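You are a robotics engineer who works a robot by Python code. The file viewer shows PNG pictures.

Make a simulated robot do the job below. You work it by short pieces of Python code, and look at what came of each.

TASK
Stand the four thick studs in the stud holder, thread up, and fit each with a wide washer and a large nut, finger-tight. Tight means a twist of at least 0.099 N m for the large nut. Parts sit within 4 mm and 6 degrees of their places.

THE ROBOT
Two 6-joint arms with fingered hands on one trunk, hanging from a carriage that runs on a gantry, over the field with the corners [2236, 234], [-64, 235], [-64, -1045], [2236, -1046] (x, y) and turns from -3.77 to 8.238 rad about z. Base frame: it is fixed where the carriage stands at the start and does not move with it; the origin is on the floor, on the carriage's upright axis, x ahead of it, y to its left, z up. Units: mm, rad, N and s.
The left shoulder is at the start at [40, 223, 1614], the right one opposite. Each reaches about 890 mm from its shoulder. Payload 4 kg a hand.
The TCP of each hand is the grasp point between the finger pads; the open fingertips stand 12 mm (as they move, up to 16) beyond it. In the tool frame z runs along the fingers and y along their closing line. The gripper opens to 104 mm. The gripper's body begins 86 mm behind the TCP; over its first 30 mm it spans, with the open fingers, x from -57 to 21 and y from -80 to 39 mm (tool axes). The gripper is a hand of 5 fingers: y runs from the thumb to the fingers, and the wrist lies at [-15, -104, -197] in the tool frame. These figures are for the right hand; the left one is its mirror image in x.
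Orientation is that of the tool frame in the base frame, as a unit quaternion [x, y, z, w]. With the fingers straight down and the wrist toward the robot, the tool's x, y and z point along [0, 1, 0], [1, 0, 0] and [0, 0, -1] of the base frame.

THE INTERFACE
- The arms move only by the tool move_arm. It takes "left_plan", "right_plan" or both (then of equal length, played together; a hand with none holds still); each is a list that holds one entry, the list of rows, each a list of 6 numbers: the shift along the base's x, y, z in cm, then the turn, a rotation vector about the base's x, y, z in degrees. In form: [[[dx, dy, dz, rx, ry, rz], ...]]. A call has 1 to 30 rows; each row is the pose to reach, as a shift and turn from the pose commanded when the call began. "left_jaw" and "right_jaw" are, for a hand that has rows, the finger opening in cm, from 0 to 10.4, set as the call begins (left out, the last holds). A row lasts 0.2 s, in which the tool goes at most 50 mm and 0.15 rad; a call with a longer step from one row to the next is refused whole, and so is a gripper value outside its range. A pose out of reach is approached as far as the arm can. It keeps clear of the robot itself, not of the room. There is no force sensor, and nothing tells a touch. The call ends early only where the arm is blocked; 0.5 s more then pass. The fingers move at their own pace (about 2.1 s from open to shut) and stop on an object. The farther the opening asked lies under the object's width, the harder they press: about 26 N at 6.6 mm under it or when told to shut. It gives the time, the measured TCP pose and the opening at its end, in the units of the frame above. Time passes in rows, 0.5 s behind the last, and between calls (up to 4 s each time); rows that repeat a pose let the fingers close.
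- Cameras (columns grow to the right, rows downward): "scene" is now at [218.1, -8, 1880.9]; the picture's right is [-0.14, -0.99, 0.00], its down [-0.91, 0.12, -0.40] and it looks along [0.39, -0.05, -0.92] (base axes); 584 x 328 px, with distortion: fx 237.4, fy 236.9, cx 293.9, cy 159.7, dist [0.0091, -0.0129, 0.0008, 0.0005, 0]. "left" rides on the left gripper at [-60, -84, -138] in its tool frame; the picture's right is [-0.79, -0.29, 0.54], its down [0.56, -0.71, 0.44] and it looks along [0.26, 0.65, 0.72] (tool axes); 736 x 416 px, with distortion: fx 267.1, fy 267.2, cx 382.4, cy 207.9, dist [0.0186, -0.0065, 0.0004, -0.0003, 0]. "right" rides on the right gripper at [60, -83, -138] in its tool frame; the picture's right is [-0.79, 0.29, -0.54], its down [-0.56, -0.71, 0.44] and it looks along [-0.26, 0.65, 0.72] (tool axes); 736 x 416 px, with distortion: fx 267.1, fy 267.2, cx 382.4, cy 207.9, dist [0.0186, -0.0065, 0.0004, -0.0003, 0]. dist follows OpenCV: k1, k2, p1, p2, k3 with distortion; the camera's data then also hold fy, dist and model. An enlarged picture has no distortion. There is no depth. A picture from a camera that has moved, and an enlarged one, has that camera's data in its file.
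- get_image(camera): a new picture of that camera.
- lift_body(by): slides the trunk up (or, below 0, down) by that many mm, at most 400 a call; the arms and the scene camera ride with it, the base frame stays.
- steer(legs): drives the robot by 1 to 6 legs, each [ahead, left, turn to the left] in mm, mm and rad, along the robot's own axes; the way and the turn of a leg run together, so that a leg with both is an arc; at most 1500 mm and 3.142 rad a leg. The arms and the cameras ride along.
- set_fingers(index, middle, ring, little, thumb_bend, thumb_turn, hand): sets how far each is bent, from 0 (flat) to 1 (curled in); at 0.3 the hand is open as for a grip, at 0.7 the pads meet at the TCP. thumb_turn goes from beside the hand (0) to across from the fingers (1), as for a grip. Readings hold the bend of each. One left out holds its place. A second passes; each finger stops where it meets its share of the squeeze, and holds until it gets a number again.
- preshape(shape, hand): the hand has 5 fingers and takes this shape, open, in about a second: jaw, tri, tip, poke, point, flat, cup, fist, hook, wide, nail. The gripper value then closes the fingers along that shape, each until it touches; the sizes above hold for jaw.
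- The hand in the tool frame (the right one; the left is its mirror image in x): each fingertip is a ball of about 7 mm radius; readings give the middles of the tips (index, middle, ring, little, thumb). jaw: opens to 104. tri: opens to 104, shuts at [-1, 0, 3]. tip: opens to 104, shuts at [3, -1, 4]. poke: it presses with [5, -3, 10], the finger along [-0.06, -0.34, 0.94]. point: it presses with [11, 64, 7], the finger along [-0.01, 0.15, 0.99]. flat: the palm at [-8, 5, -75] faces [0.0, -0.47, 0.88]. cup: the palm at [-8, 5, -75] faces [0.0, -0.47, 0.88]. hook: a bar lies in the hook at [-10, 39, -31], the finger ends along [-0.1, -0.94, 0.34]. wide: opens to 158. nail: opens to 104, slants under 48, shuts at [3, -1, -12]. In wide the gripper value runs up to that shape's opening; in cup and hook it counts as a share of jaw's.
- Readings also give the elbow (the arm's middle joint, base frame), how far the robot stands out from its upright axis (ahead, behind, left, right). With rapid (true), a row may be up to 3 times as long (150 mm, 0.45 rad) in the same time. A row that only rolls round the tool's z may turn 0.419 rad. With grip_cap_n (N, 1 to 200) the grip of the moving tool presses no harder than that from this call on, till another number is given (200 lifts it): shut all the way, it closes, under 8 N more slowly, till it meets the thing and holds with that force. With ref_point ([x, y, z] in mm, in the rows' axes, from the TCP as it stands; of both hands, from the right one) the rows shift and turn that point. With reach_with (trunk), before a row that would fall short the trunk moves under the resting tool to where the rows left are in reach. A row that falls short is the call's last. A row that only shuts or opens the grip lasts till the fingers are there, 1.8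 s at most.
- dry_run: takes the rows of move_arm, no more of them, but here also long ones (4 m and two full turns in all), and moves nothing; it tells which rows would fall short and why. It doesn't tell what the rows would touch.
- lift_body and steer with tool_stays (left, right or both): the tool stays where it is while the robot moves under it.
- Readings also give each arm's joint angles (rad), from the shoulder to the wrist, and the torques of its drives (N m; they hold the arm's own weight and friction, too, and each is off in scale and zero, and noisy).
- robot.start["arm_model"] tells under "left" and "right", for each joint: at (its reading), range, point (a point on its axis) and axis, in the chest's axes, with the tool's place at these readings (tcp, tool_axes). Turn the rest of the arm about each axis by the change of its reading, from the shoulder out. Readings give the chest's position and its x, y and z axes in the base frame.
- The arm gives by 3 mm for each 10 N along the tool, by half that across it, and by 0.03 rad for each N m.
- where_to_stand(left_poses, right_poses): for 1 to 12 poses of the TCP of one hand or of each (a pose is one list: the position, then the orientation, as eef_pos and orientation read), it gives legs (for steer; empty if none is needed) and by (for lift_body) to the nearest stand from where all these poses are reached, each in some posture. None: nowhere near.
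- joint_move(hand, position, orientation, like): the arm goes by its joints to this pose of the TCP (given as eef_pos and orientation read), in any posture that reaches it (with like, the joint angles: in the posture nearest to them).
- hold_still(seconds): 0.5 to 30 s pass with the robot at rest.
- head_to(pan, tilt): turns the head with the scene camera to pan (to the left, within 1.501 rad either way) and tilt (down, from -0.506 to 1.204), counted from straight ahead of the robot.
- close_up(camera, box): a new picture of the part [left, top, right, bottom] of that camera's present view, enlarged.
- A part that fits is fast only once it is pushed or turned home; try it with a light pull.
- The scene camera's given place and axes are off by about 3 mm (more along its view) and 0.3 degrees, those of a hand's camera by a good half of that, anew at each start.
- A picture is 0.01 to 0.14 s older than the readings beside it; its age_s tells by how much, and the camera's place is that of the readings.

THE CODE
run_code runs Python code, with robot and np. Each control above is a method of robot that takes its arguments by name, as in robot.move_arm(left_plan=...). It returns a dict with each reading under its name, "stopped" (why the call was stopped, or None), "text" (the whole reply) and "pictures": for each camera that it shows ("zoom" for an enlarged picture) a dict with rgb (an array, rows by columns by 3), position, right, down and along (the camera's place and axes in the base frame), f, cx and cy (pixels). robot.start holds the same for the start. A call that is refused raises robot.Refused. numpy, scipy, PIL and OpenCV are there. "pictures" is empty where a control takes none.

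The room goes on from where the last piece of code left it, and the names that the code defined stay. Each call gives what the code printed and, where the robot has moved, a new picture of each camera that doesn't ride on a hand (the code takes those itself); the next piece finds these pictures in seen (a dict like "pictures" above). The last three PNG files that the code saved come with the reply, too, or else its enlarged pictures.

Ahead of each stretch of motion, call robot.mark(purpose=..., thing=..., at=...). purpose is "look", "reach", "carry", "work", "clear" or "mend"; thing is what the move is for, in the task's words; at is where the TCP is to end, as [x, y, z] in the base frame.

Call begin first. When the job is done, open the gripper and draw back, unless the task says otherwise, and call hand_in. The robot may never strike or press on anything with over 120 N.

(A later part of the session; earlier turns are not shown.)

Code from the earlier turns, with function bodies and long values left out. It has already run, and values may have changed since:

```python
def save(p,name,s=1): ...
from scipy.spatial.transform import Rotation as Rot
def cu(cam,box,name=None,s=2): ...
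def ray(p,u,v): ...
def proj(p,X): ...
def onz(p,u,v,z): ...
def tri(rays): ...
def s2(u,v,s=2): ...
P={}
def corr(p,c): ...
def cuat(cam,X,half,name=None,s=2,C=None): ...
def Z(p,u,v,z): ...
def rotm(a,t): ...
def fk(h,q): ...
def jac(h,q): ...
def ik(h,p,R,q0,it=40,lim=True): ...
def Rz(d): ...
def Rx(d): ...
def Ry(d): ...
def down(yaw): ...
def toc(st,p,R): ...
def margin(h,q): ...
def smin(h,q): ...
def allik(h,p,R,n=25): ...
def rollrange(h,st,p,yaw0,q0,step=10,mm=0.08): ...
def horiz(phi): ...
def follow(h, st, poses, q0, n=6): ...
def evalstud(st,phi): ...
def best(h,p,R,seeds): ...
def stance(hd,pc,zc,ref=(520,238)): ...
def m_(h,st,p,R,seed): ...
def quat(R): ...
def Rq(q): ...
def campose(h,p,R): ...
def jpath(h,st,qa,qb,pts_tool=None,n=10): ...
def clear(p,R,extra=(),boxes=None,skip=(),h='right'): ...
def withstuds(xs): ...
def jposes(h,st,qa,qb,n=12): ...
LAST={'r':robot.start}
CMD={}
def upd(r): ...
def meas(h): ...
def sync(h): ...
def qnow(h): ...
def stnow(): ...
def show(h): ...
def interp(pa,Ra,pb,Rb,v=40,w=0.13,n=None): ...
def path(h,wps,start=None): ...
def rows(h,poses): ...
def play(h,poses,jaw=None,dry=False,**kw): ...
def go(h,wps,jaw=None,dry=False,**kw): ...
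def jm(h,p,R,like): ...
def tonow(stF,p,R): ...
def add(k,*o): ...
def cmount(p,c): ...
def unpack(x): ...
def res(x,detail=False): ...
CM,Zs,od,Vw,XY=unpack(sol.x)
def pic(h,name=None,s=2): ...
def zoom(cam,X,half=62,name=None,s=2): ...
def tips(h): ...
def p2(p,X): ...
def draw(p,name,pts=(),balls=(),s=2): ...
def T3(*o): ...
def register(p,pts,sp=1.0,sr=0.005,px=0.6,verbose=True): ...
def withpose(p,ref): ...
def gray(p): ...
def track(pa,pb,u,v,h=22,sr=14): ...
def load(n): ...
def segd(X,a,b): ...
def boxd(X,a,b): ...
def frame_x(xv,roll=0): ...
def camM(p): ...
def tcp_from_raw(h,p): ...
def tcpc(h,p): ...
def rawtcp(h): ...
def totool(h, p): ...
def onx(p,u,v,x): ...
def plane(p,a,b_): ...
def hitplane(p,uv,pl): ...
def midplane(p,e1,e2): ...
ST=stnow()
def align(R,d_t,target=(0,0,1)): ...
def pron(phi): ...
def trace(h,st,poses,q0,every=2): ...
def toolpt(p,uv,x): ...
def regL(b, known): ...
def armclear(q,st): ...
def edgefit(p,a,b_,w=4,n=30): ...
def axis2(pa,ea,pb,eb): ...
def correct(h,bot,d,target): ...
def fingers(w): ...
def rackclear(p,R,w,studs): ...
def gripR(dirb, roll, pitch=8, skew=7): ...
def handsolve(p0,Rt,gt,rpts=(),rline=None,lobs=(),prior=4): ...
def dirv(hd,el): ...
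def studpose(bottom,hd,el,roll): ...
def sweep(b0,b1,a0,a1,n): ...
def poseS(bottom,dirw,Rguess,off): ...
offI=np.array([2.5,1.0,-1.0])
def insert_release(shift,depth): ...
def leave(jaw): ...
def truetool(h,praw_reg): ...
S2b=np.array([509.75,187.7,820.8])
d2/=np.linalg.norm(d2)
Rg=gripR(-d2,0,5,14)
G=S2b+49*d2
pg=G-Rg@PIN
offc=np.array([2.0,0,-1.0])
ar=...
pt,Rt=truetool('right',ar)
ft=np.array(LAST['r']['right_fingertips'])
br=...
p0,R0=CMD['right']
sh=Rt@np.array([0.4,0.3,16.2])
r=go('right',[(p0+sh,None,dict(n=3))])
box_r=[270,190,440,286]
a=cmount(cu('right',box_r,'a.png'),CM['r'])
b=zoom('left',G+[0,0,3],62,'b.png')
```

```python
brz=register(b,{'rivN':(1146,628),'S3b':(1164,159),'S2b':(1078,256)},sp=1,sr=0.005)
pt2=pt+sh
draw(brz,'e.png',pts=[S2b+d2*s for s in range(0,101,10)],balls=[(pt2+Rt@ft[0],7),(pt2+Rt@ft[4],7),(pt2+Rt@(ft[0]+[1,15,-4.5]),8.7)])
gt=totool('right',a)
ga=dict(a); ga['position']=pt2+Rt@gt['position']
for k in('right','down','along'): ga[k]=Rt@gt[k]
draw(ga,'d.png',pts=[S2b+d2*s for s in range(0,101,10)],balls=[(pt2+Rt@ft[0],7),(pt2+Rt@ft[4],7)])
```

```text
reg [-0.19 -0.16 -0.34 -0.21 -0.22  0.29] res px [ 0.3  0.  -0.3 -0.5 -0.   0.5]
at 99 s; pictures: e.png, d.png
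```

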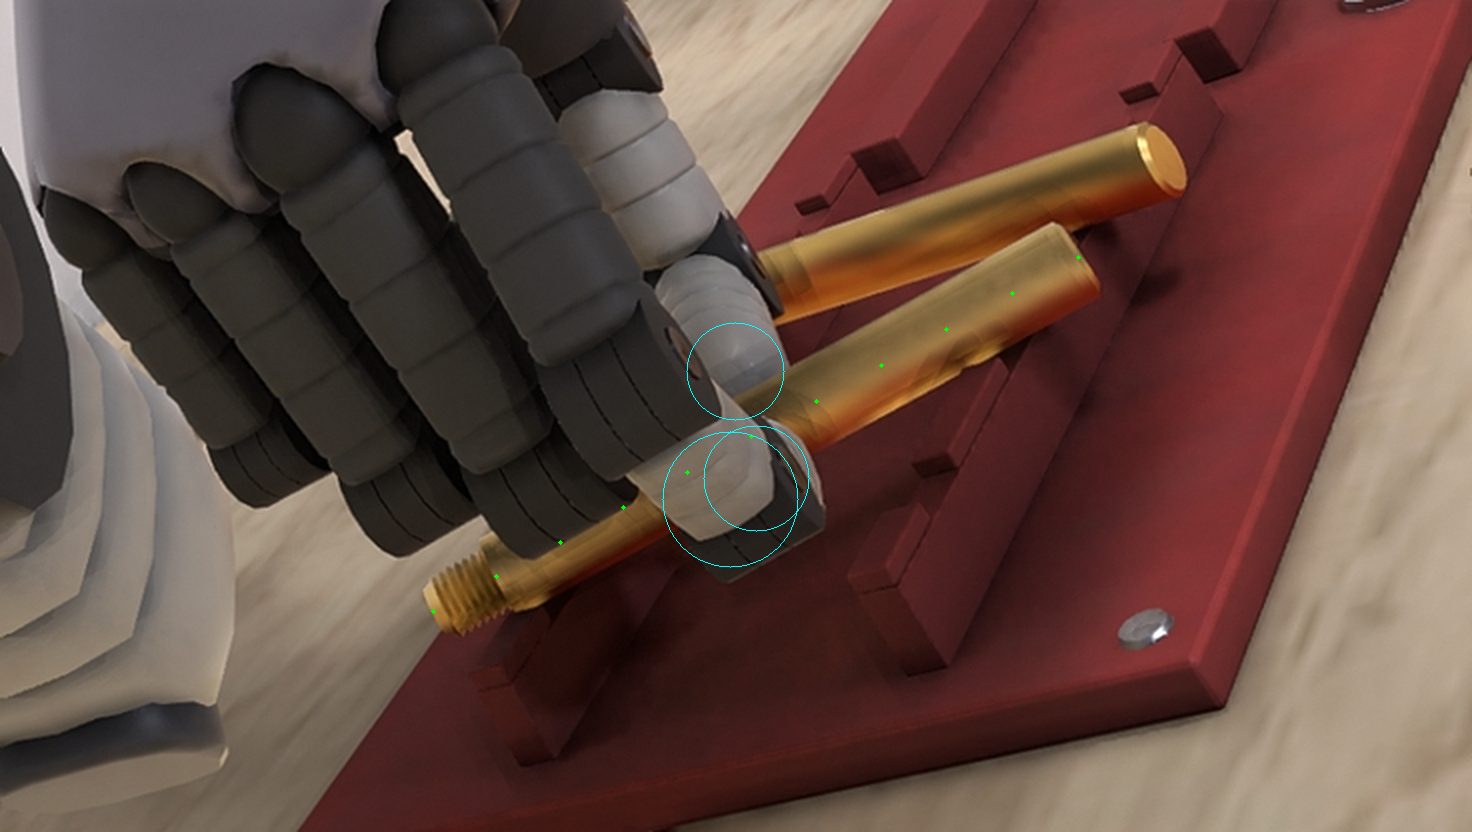

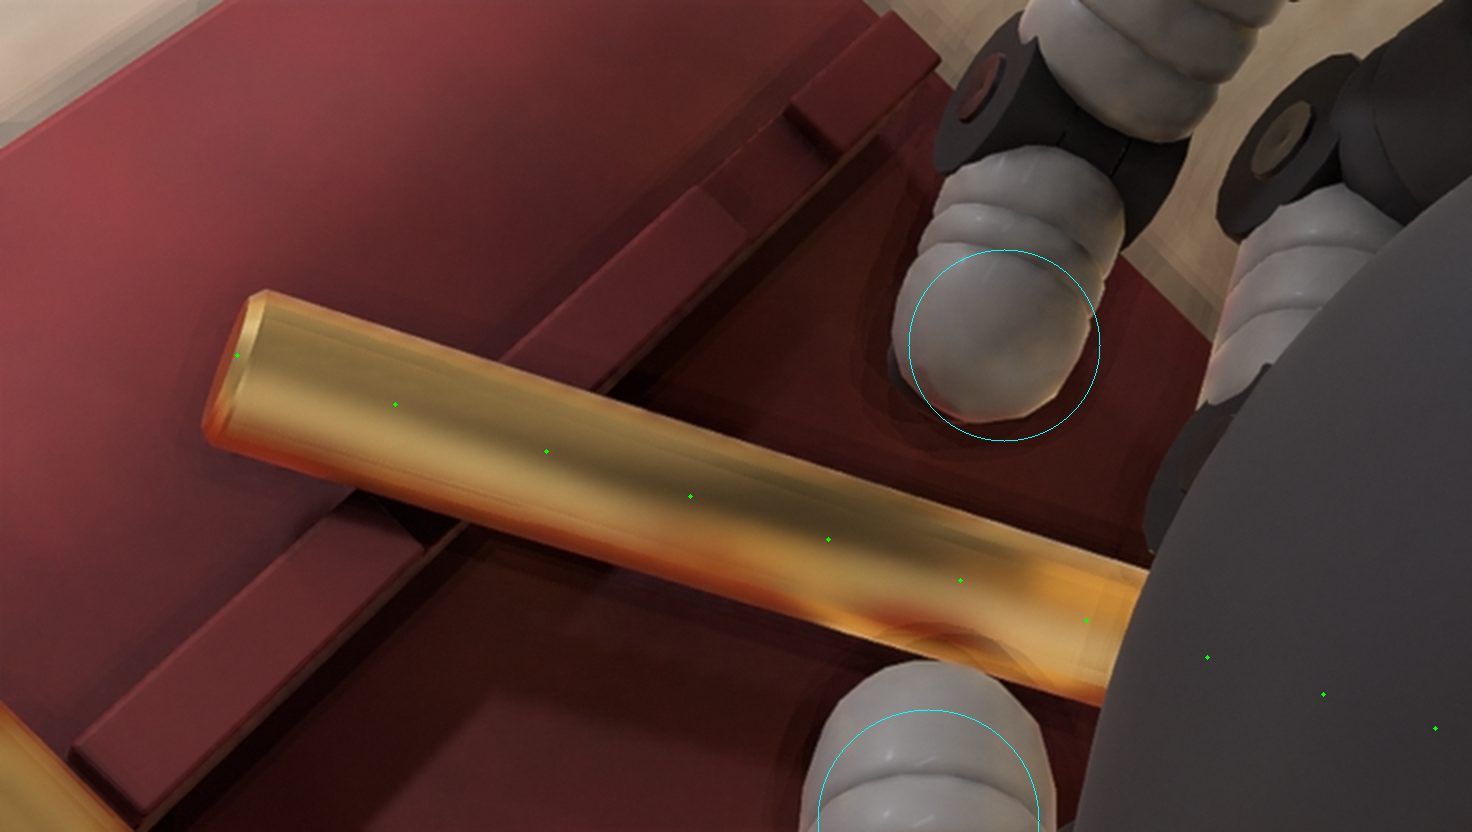

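```python
p0,R0=CMD['right']
r=play('right',[(p0,R0)],jaw=0,grip_cap_n=4.5)
print(r['right_fingertips'])
a=cmount(cu('right',box_r,'a.png'),CM['r']); b=zoom('left',G+[0,0,3],62,'b.png')
```

```text
t=100.9 right p=[481.7 232.2 810.4] w=6.0 q=[ 0.44  0.26  0.98  0.77 -1.76 -1.93] err=[ 0.09  1.75 -1.03] rot=[-0.17  0.04  0.07]
[[6.1, 7.5, -12.4], [-10.0, -3.8, -52.1], [-26.6, -6.8, -59.7], [-41.5, -10.3, -66.8], [-0.5, -13.1, -12.9]]
at 101 s; pictures: scene, a.png, b.png
```

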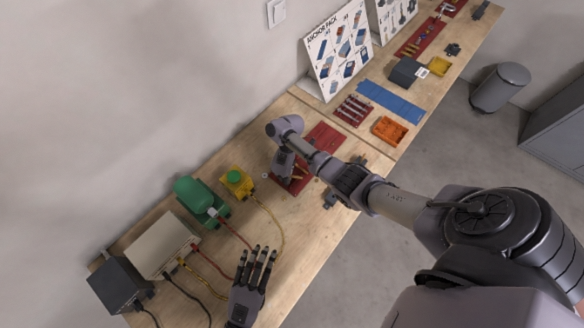

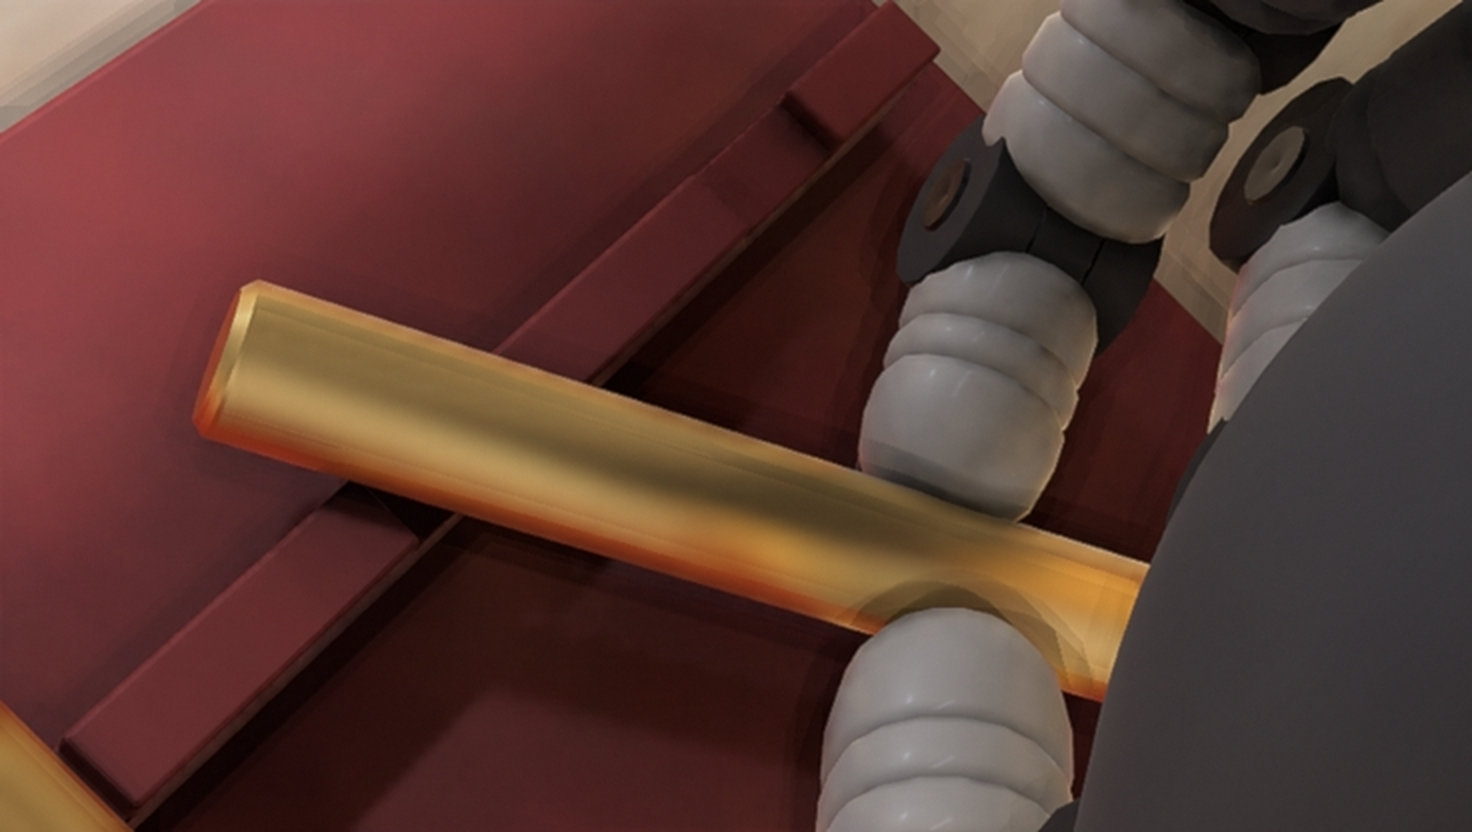

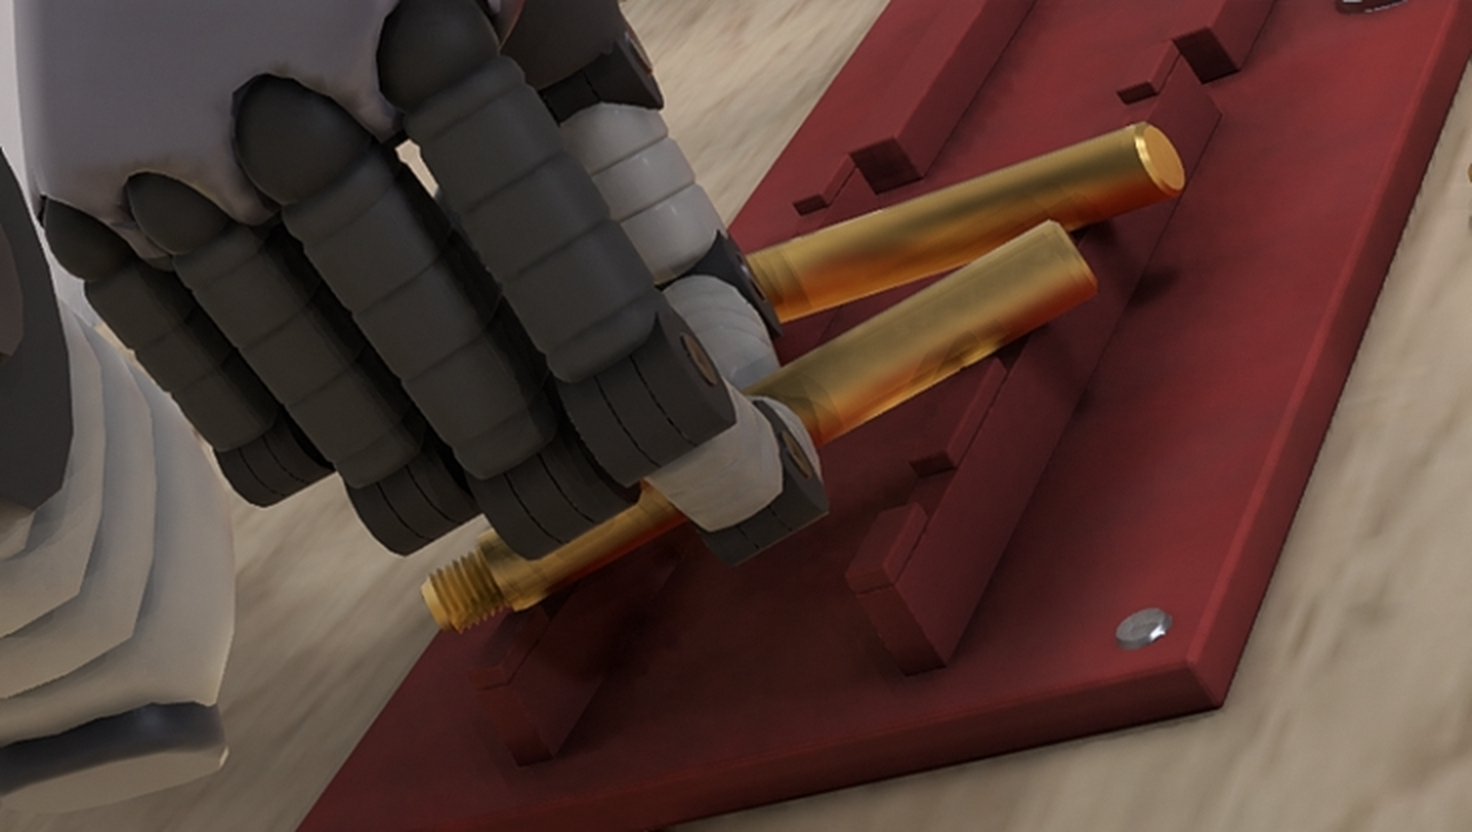

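```python
robot.mark(purpose='carry',thing='thick stud to the stud holder',at=[582,53,900])
p0,R0=CMD['right']
r=go('right',[(p0+[0,0,4],None,dict(n=1)),(p0+[0,0,18],None,dict(n=2))])
print(r['right_fingertips'])
a=cmount(cu('right',box_r,'a.png'),CM['r']); b=zoom('left',G+[0,0,15],62,'b.png')
```

```text
t=102.0 right p=[480.3 230.5 827.4] w=4.3 q=[ 0.41  0.27  1.08  0.8  -1.82 -1.88] err=[-1.31  0.05 -2.03] rot=[-0.02  0.07  0.23]
[[5.8, 5.8, -12.5], [-10.7, -3.1, -53.8], [-27.1, -5.6, -63.2], [-43.0, -8.7, -68.3], [0.0, -12.5, -12.7]]
at 102 s; pictures: scene, a.png, b.png
```

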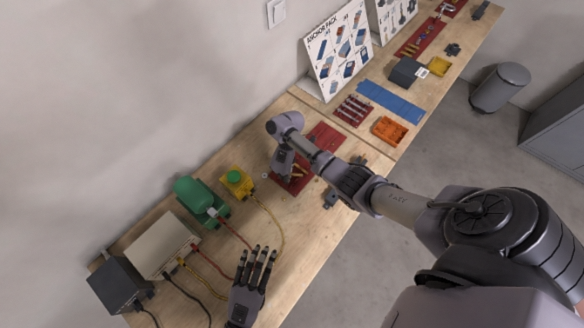

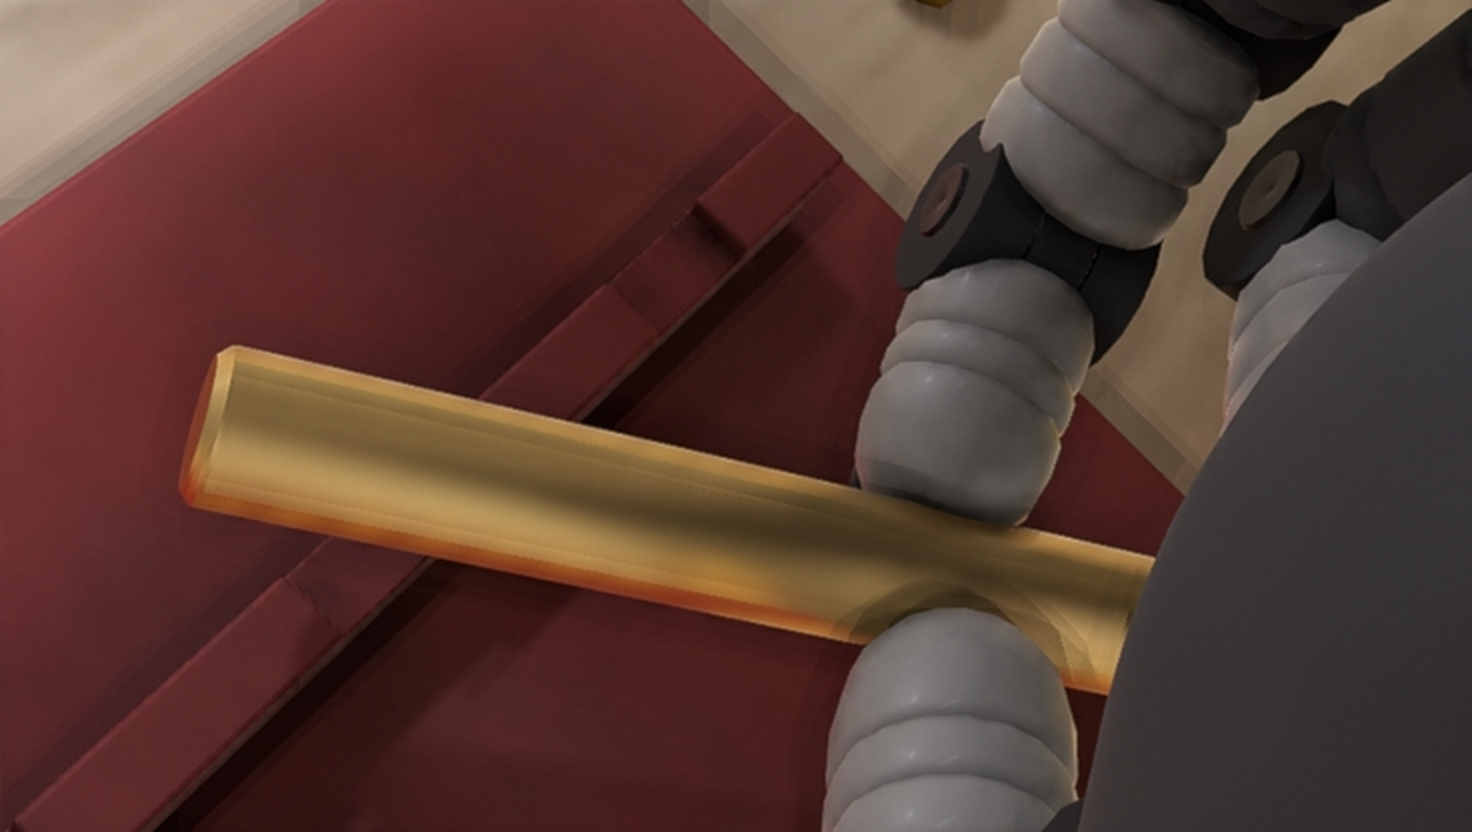

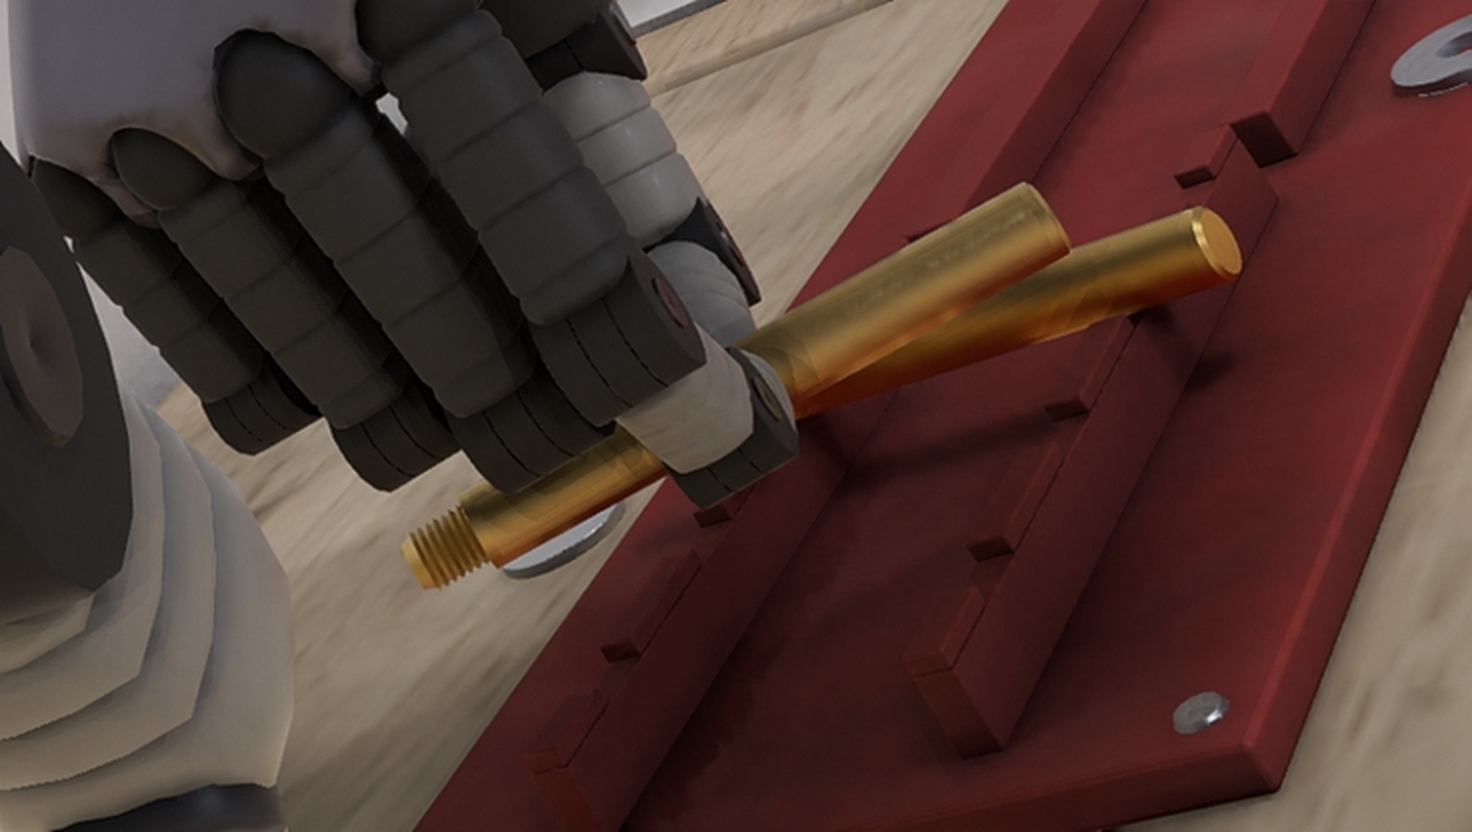

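```python
brz=register(b,{'rivN':(1201,712),'S3b':(1220,244)},sp=0.7,sr=0.005)
pt3=pt2+[0,0,18-0.5]
def toworld(p,pt,Rt,h='right'):
    gt=totool(h,p); g=dict(p); g['position']=pt+Rt@gt['position']
    for k in('right','down','along'): g[k]=Rt@gt[k]
    return g
ga=toworld(a,pt3,Rt)
A_=midplane(ga,edgefit(ga,(250,348),(840,484)),edgefit(ga,(210,510),(840,642)))
B_=midplane(brz,edgefit(brz,(765,328),(1010,188)),edgefit(brz,(815,394),(1050,264)))
d=np.cross(A_[1],B_[1]); d/=np.linalg.norm(d); d*=np.sign(d[1]); print(d)
bot,e=T3((ga,208,426),(brz,1047,218)); print(bot,e)
tip=hitplane(brz,(413,564),A_); print(tip,np.linalg.norm(tip-bot),(tip-bot)/np.linalg.norm(tip-bot))
dt=Rt.T@((tip-bot)/np.linalg.norm(tip-bot)); bt=Rt.T@(bot-pt3); print(bt,dt, bt+48*dt)
Rf=align(pron(-55),dt); print(Rf)
```

```text
reg [-0.3  -0.23 -0.36 -0.29 -0.27  0.24] res px [ 0.3  0.4 -0.4 -0.4]
[-0.57  0.82  0.01]
[513.62 190.16 837.37] [0.45311982282020097, 0.4531198228201242]
[456.61 272.08 839.08] 99.81529995929608 [-0.57  0.82  0.02]
[ 49.91 -16.72  -5.17] [-0.95  0.31 -0.12] [  4.55  -2.05 -10.75]
[[-0.27 -0.53  0.8 ]
 [ 0.18  0.79  0.58]
 [-0.95  0.31 -0.12]]
at 102 s; pictures: none, as the robot has not moved
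```

```python
def studpts(): return [(tuple(bt+dt*s),5) for s in (0,25,50,75,100)]
def plancarry(H,others,verbose=True):
    p0,R0=CMD['right']; q0=qnow('right'); res_=[]
    pf,Rf=poseS(P[H]+[0,0,14],[0,0,1],pron(-55),offI)
    com0=p0+R0@(bt+48*dt); comf=pf+Rf@(bt+48*dt)
    for hd in (0,15,30,45):
      for el in (35,45,55):
        for roll in (-20,0,20):
            Rv=gripR(-dirv(hd,el),roll,7,18)
            cv=com0*0.35+comf*0.65; cv[2]=comf[2]+12
            pv=cv-Rv@(bt+48*dt)
            poses=path('right',[(pv,Rv,dict(w=0.125)),(pf+[0,0,6],Rf,dict(w=0.125)),(pf,None,dict(n=1))])
            t=trace('right',ST,poses,q0,0)
            if t[0]<0: continue
            cl=min(clear(p,R,studpts(),boxes=withstuds(others)) for p,R in poses[2:-2])
            res_.append((len(poses),t[0],t[1],t[2],cl[:2],hd,el,roll,poses))
    res_.sort(key=lambda x:(x[3]>0.3,x[0],x[3]))
    if verbose:
        for x in res_[:14]: print(x[:8])
    return res_
RES=plancarry('H2',[703,642.7])
```

```text
(24, 0.25, np.float64(0.186), np.float64(0.29), (17.2, 'holder'), 15, 55, 0)
(25, 0.24, np.float64(0.235), np.float64(0.25), (17.1, 'holder'), 30, 55, 20)
(25, 0.25, np.float64(0.197), np.float64(0.29), (17.2, 'holder'), 15, 45, 0)
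(25, 0.24, np.float64(0.211), np.float64(0.3), (17.0, 'holder'), 30, 45, 20)
(26, 0.24, np.float64(0.182), np.float64(0.29), (17.0, 'holder'), 15, 35, 0)
(27, 0.24, np.float64(0.284), np.float64(0.2), (16.9, 'holder'), 15, 55, 20)
(27, 0.25, np.float64(0.255), np.float64(0.21), (17.0, 'holder'), 0, 55, 0)
(28, 0.25, np.float64(0.258), np.float64(0.19), (16.8, 'holder'), 0, 45, 0)
(28, 0.24, np.float64(0.256), np.float64(0.22), (16.9, 'holder'), 15, 45, 20)
(28, 0.24, np.float64(0.234), np.float64(0.25), (16.9, 'holder'), 15, 35, 20)
(29, 0.24, np.float64(0.233), np.float64(0.2), (16.8, 'holder'), 0, 35, 0)
(31, 0.24, np.float64(0.293), np.float64(0.18), (16.8, 'holder'), 0, 45, 20)
(31, 0.23, np.float64(0.27), np.float64(0.19), (16.8, 'holder'), 0, 35, 20)
(31, 0.24, np.float64(0.32), np.float64(0.19), (16.7, 'holder'), 0, 55, 20)
at 102 s; pictures: none, as the robot has not moved
```

```python
poses=[x for x in RES if x[5:8]==(15,55,20)][0][8]
p0,R0=CMD['right']
poses=interp(p0,R0,*poses[0],n=2)[:1]+poses
r=play('right',poses); print(r['right_fingertips'])
a=zoom('right',P['H2']+[0,0,25],130,'a.png'); b=zoom('left',P['H2']+[0,0,30],75,'b.png')
```

```text
t=108.0 right p=[588.5  60.5 899.6] w=4.3 q=[-0.71  0.4   1.44 -2.36 -0.95  1.66] err=[-0.35  1.76 -1.58] rot=[ 0.13 -0.03  0.29]
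[[5.8, 5.8, -12.5], [-9.9, -2.5, -55.7], [-27.5, -5.1, -64.1], [-43.0, -7.8, -69.7], [0.6, -12.5, -12.9]]
at 108 s; pictures: scene, a.png, b.png
```

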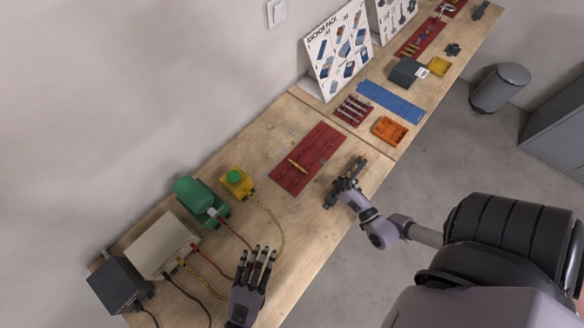

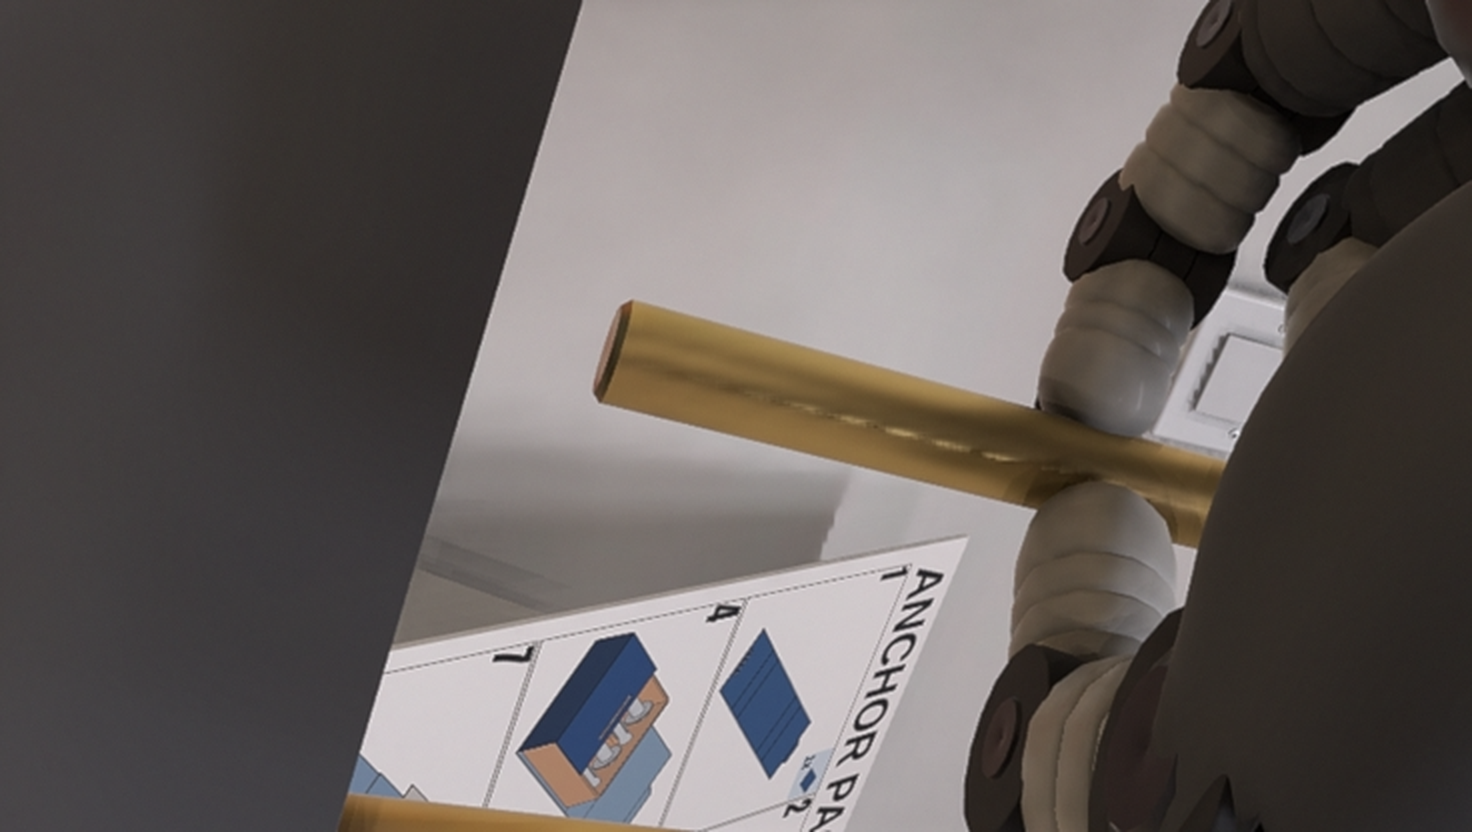

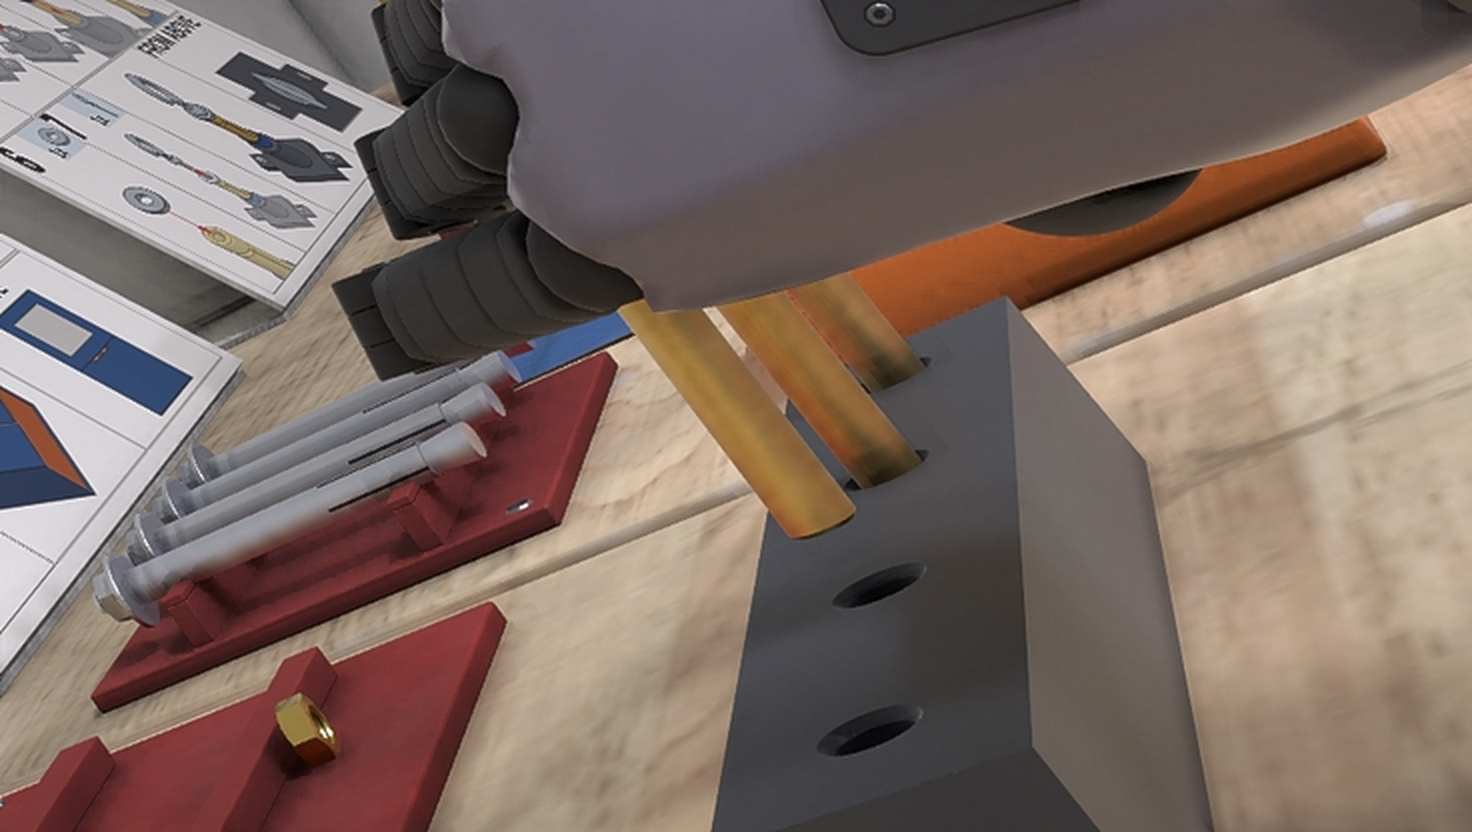

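```python
az=a
a=pic('right','a.png')
P['T4']=np.array([702.95,52.83,904.2]); P['T3']=np.array([642.7,52.74,904.2])
draw(a,'a.png',pts=[P[k] for k in('cFR','cNR','T4','T3','H3','H4','H2')])
c=zoom('scene',P['H2']+[0,0,30],49,'c.png')
```

```text
at 108 s; pictures: a.png, c.png
```

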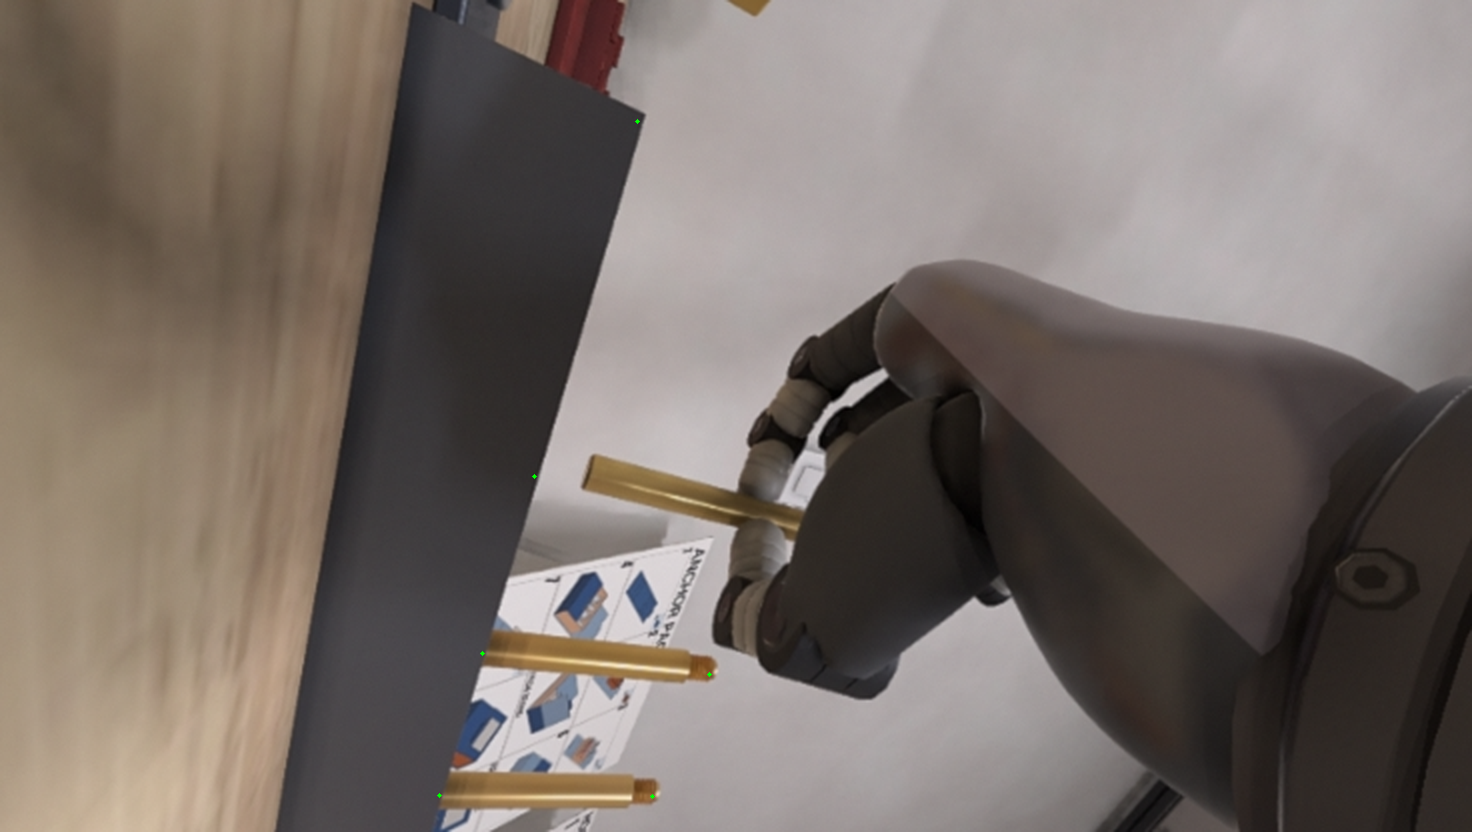

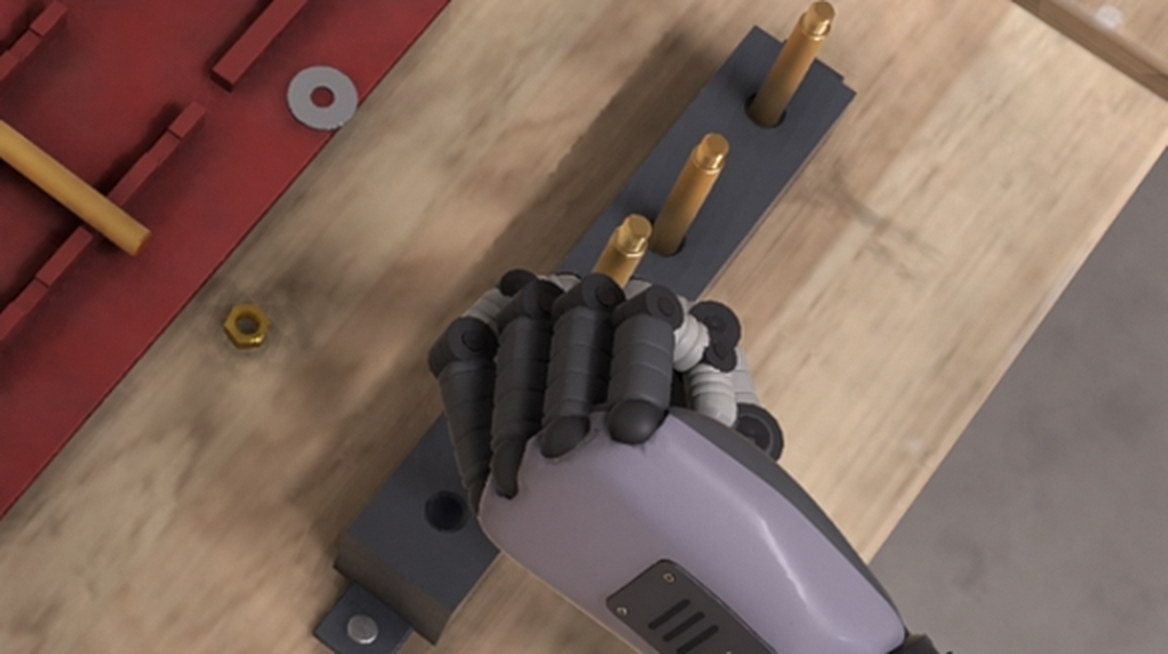

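```python
P['cNRb']=np.array([497.7,32.7,798.3])
ar=register(a,{'cNR':(645,114),'cNRb':(413,4),'T3':(716,668),'T4':(658,791)},sp=2,sr=0.006)
draw(ar,'a.png',pts=[P[k] for k in('cFR','cNR','T4','T3','H3','H4','H2')]+[P['H3']+[0,0,5],P['H4']+[0,0,5]])
azr=withpose(az,ar)
brz=register(b,{'H1':(870,731),'H2':(879,585),'cNR':(1032,746),'cFR':(1007,296)},sp=1,sr=0.005)
X,d=axis2(azr,[((650,305),(1020,404)),((615,407),(1015,505))],brz,[((635,325),(785,527)),((715,320),(850,505))])
bot=hitplane(azr,(613,351),midplane(brz,edgefit(brz,(635,325),(785,527)),edgefit(brz,(715,320),(850,505))))
print(X,d,np.degrees(d[:2]),bot, T3((azr,613,351),(brz,824,522)))
cr=register(c,{'H1':(445,511),'W4':(322,97),'N2':(247,325),'T3':(713,145),'T4':(821,12),'cFL':(757,26),'cFR':(856,92)},sp=3,sr=0.006)
print(p2(cr,bot+100*d))
pt,Rt=truetool('right',ar); print(pt-CMD['right'][0], Rt.T@(bot-pt), Rt.T@d)
```

```text
reg [ 2.14 -1.7  -0.63 -0.27  0.19  0.19] res px [ 0.5  0.2 -0.3 -0.1 -0.5  0.1  0.3 -0.2]
reg [ 0.12 -0.15  0.06 -0.03 -0.02  0.11] res px [-0.3 -0.3  0.3  0.4  0.1  0.  -0.2 -0.1]
[581.02  53.01 850.  ] [ 0.03 -0.01  1.  ] [ 2.   -0.48] [580.95  53.07 845.57] (array([581.04,  52.99, 845.86]), [0.30929386549974364, 0.30929386549976884])
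reg [ 3.79 -0.22  2.46 -0.04  0.09  0.19] res px [-0.1  0.6  0.2  0.3  0.3 -0.7  0.5 -0.3  0.3 -1.2 -1.1  0.1 -0.   1.1]
[[635.58 224.42]]
[ 1.48 -0.84 -3.23] [ 51.24 -14.64  -3.83] [-0.96  0.28 -0.1 ]
at 108 s; pictures: a.png
```

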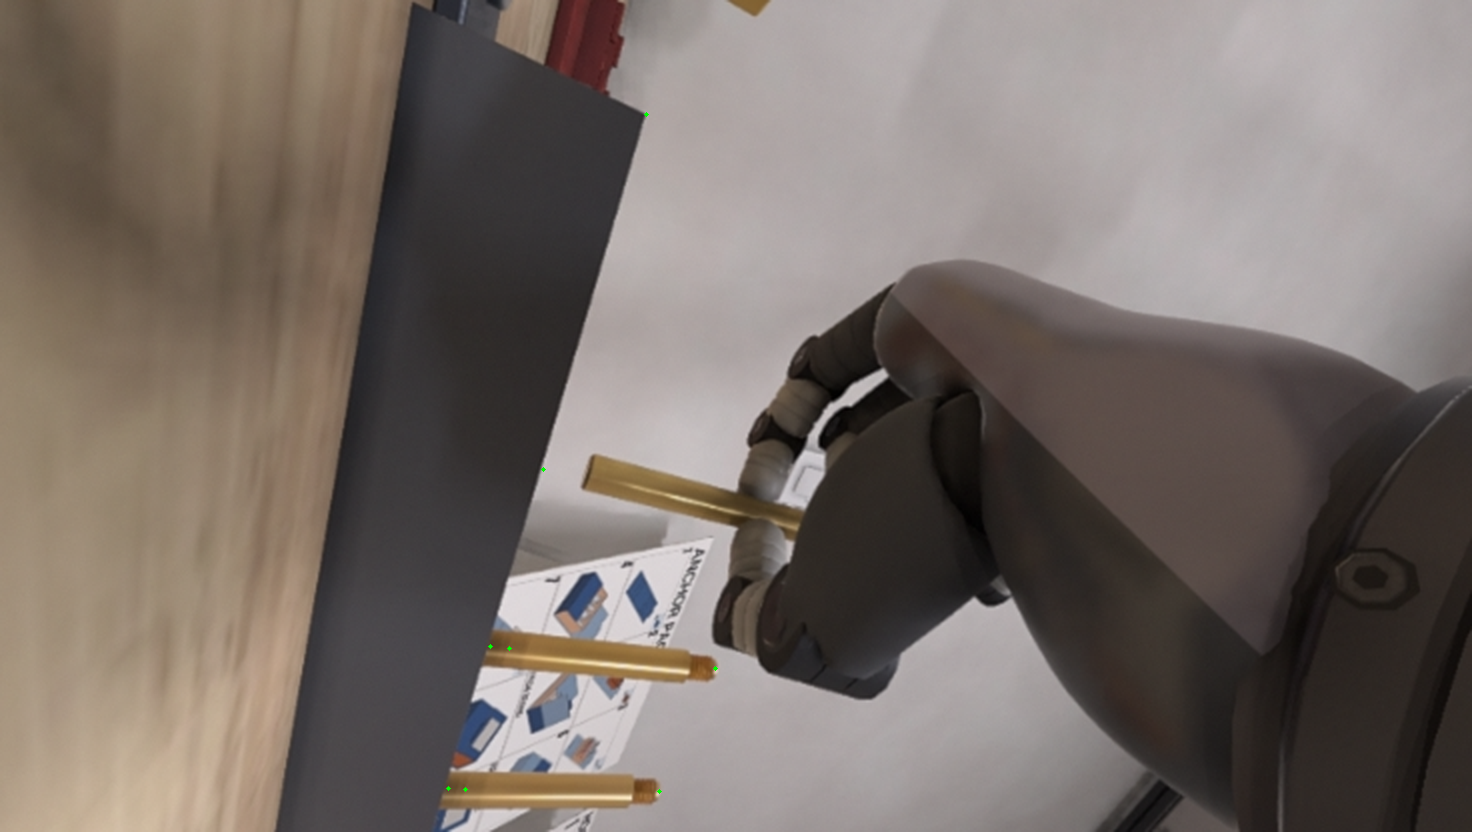

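```python
p1,R1=correct('right',bot,d,P['H2']+[0,0,2.8])
r=go('right',[(p1,R1,dict(n=2))])
a=pic('right'); az=cmount(cu('right',[235,190,395,280],'a.png'),CM['r']); b=zoom('left',P['H2']+[0,0,15],62,'b.png')
pt1,Rt1=pt+(p1-poses[-1][0]),R1@poses[-1][1].T@Rt
draw(a,'d.png')
```

```text
t=108.8 right p=[588.5  59.1 894. ] w=4.2 q=[-0.69  0.38  1.41 -2.38 -0.96  1.64] err=[-0.02  0.3   0.88] rot=[-0.03  0.03 -0.24]
at 109 s; pictures: scene, a.png, b.png, d.png
```

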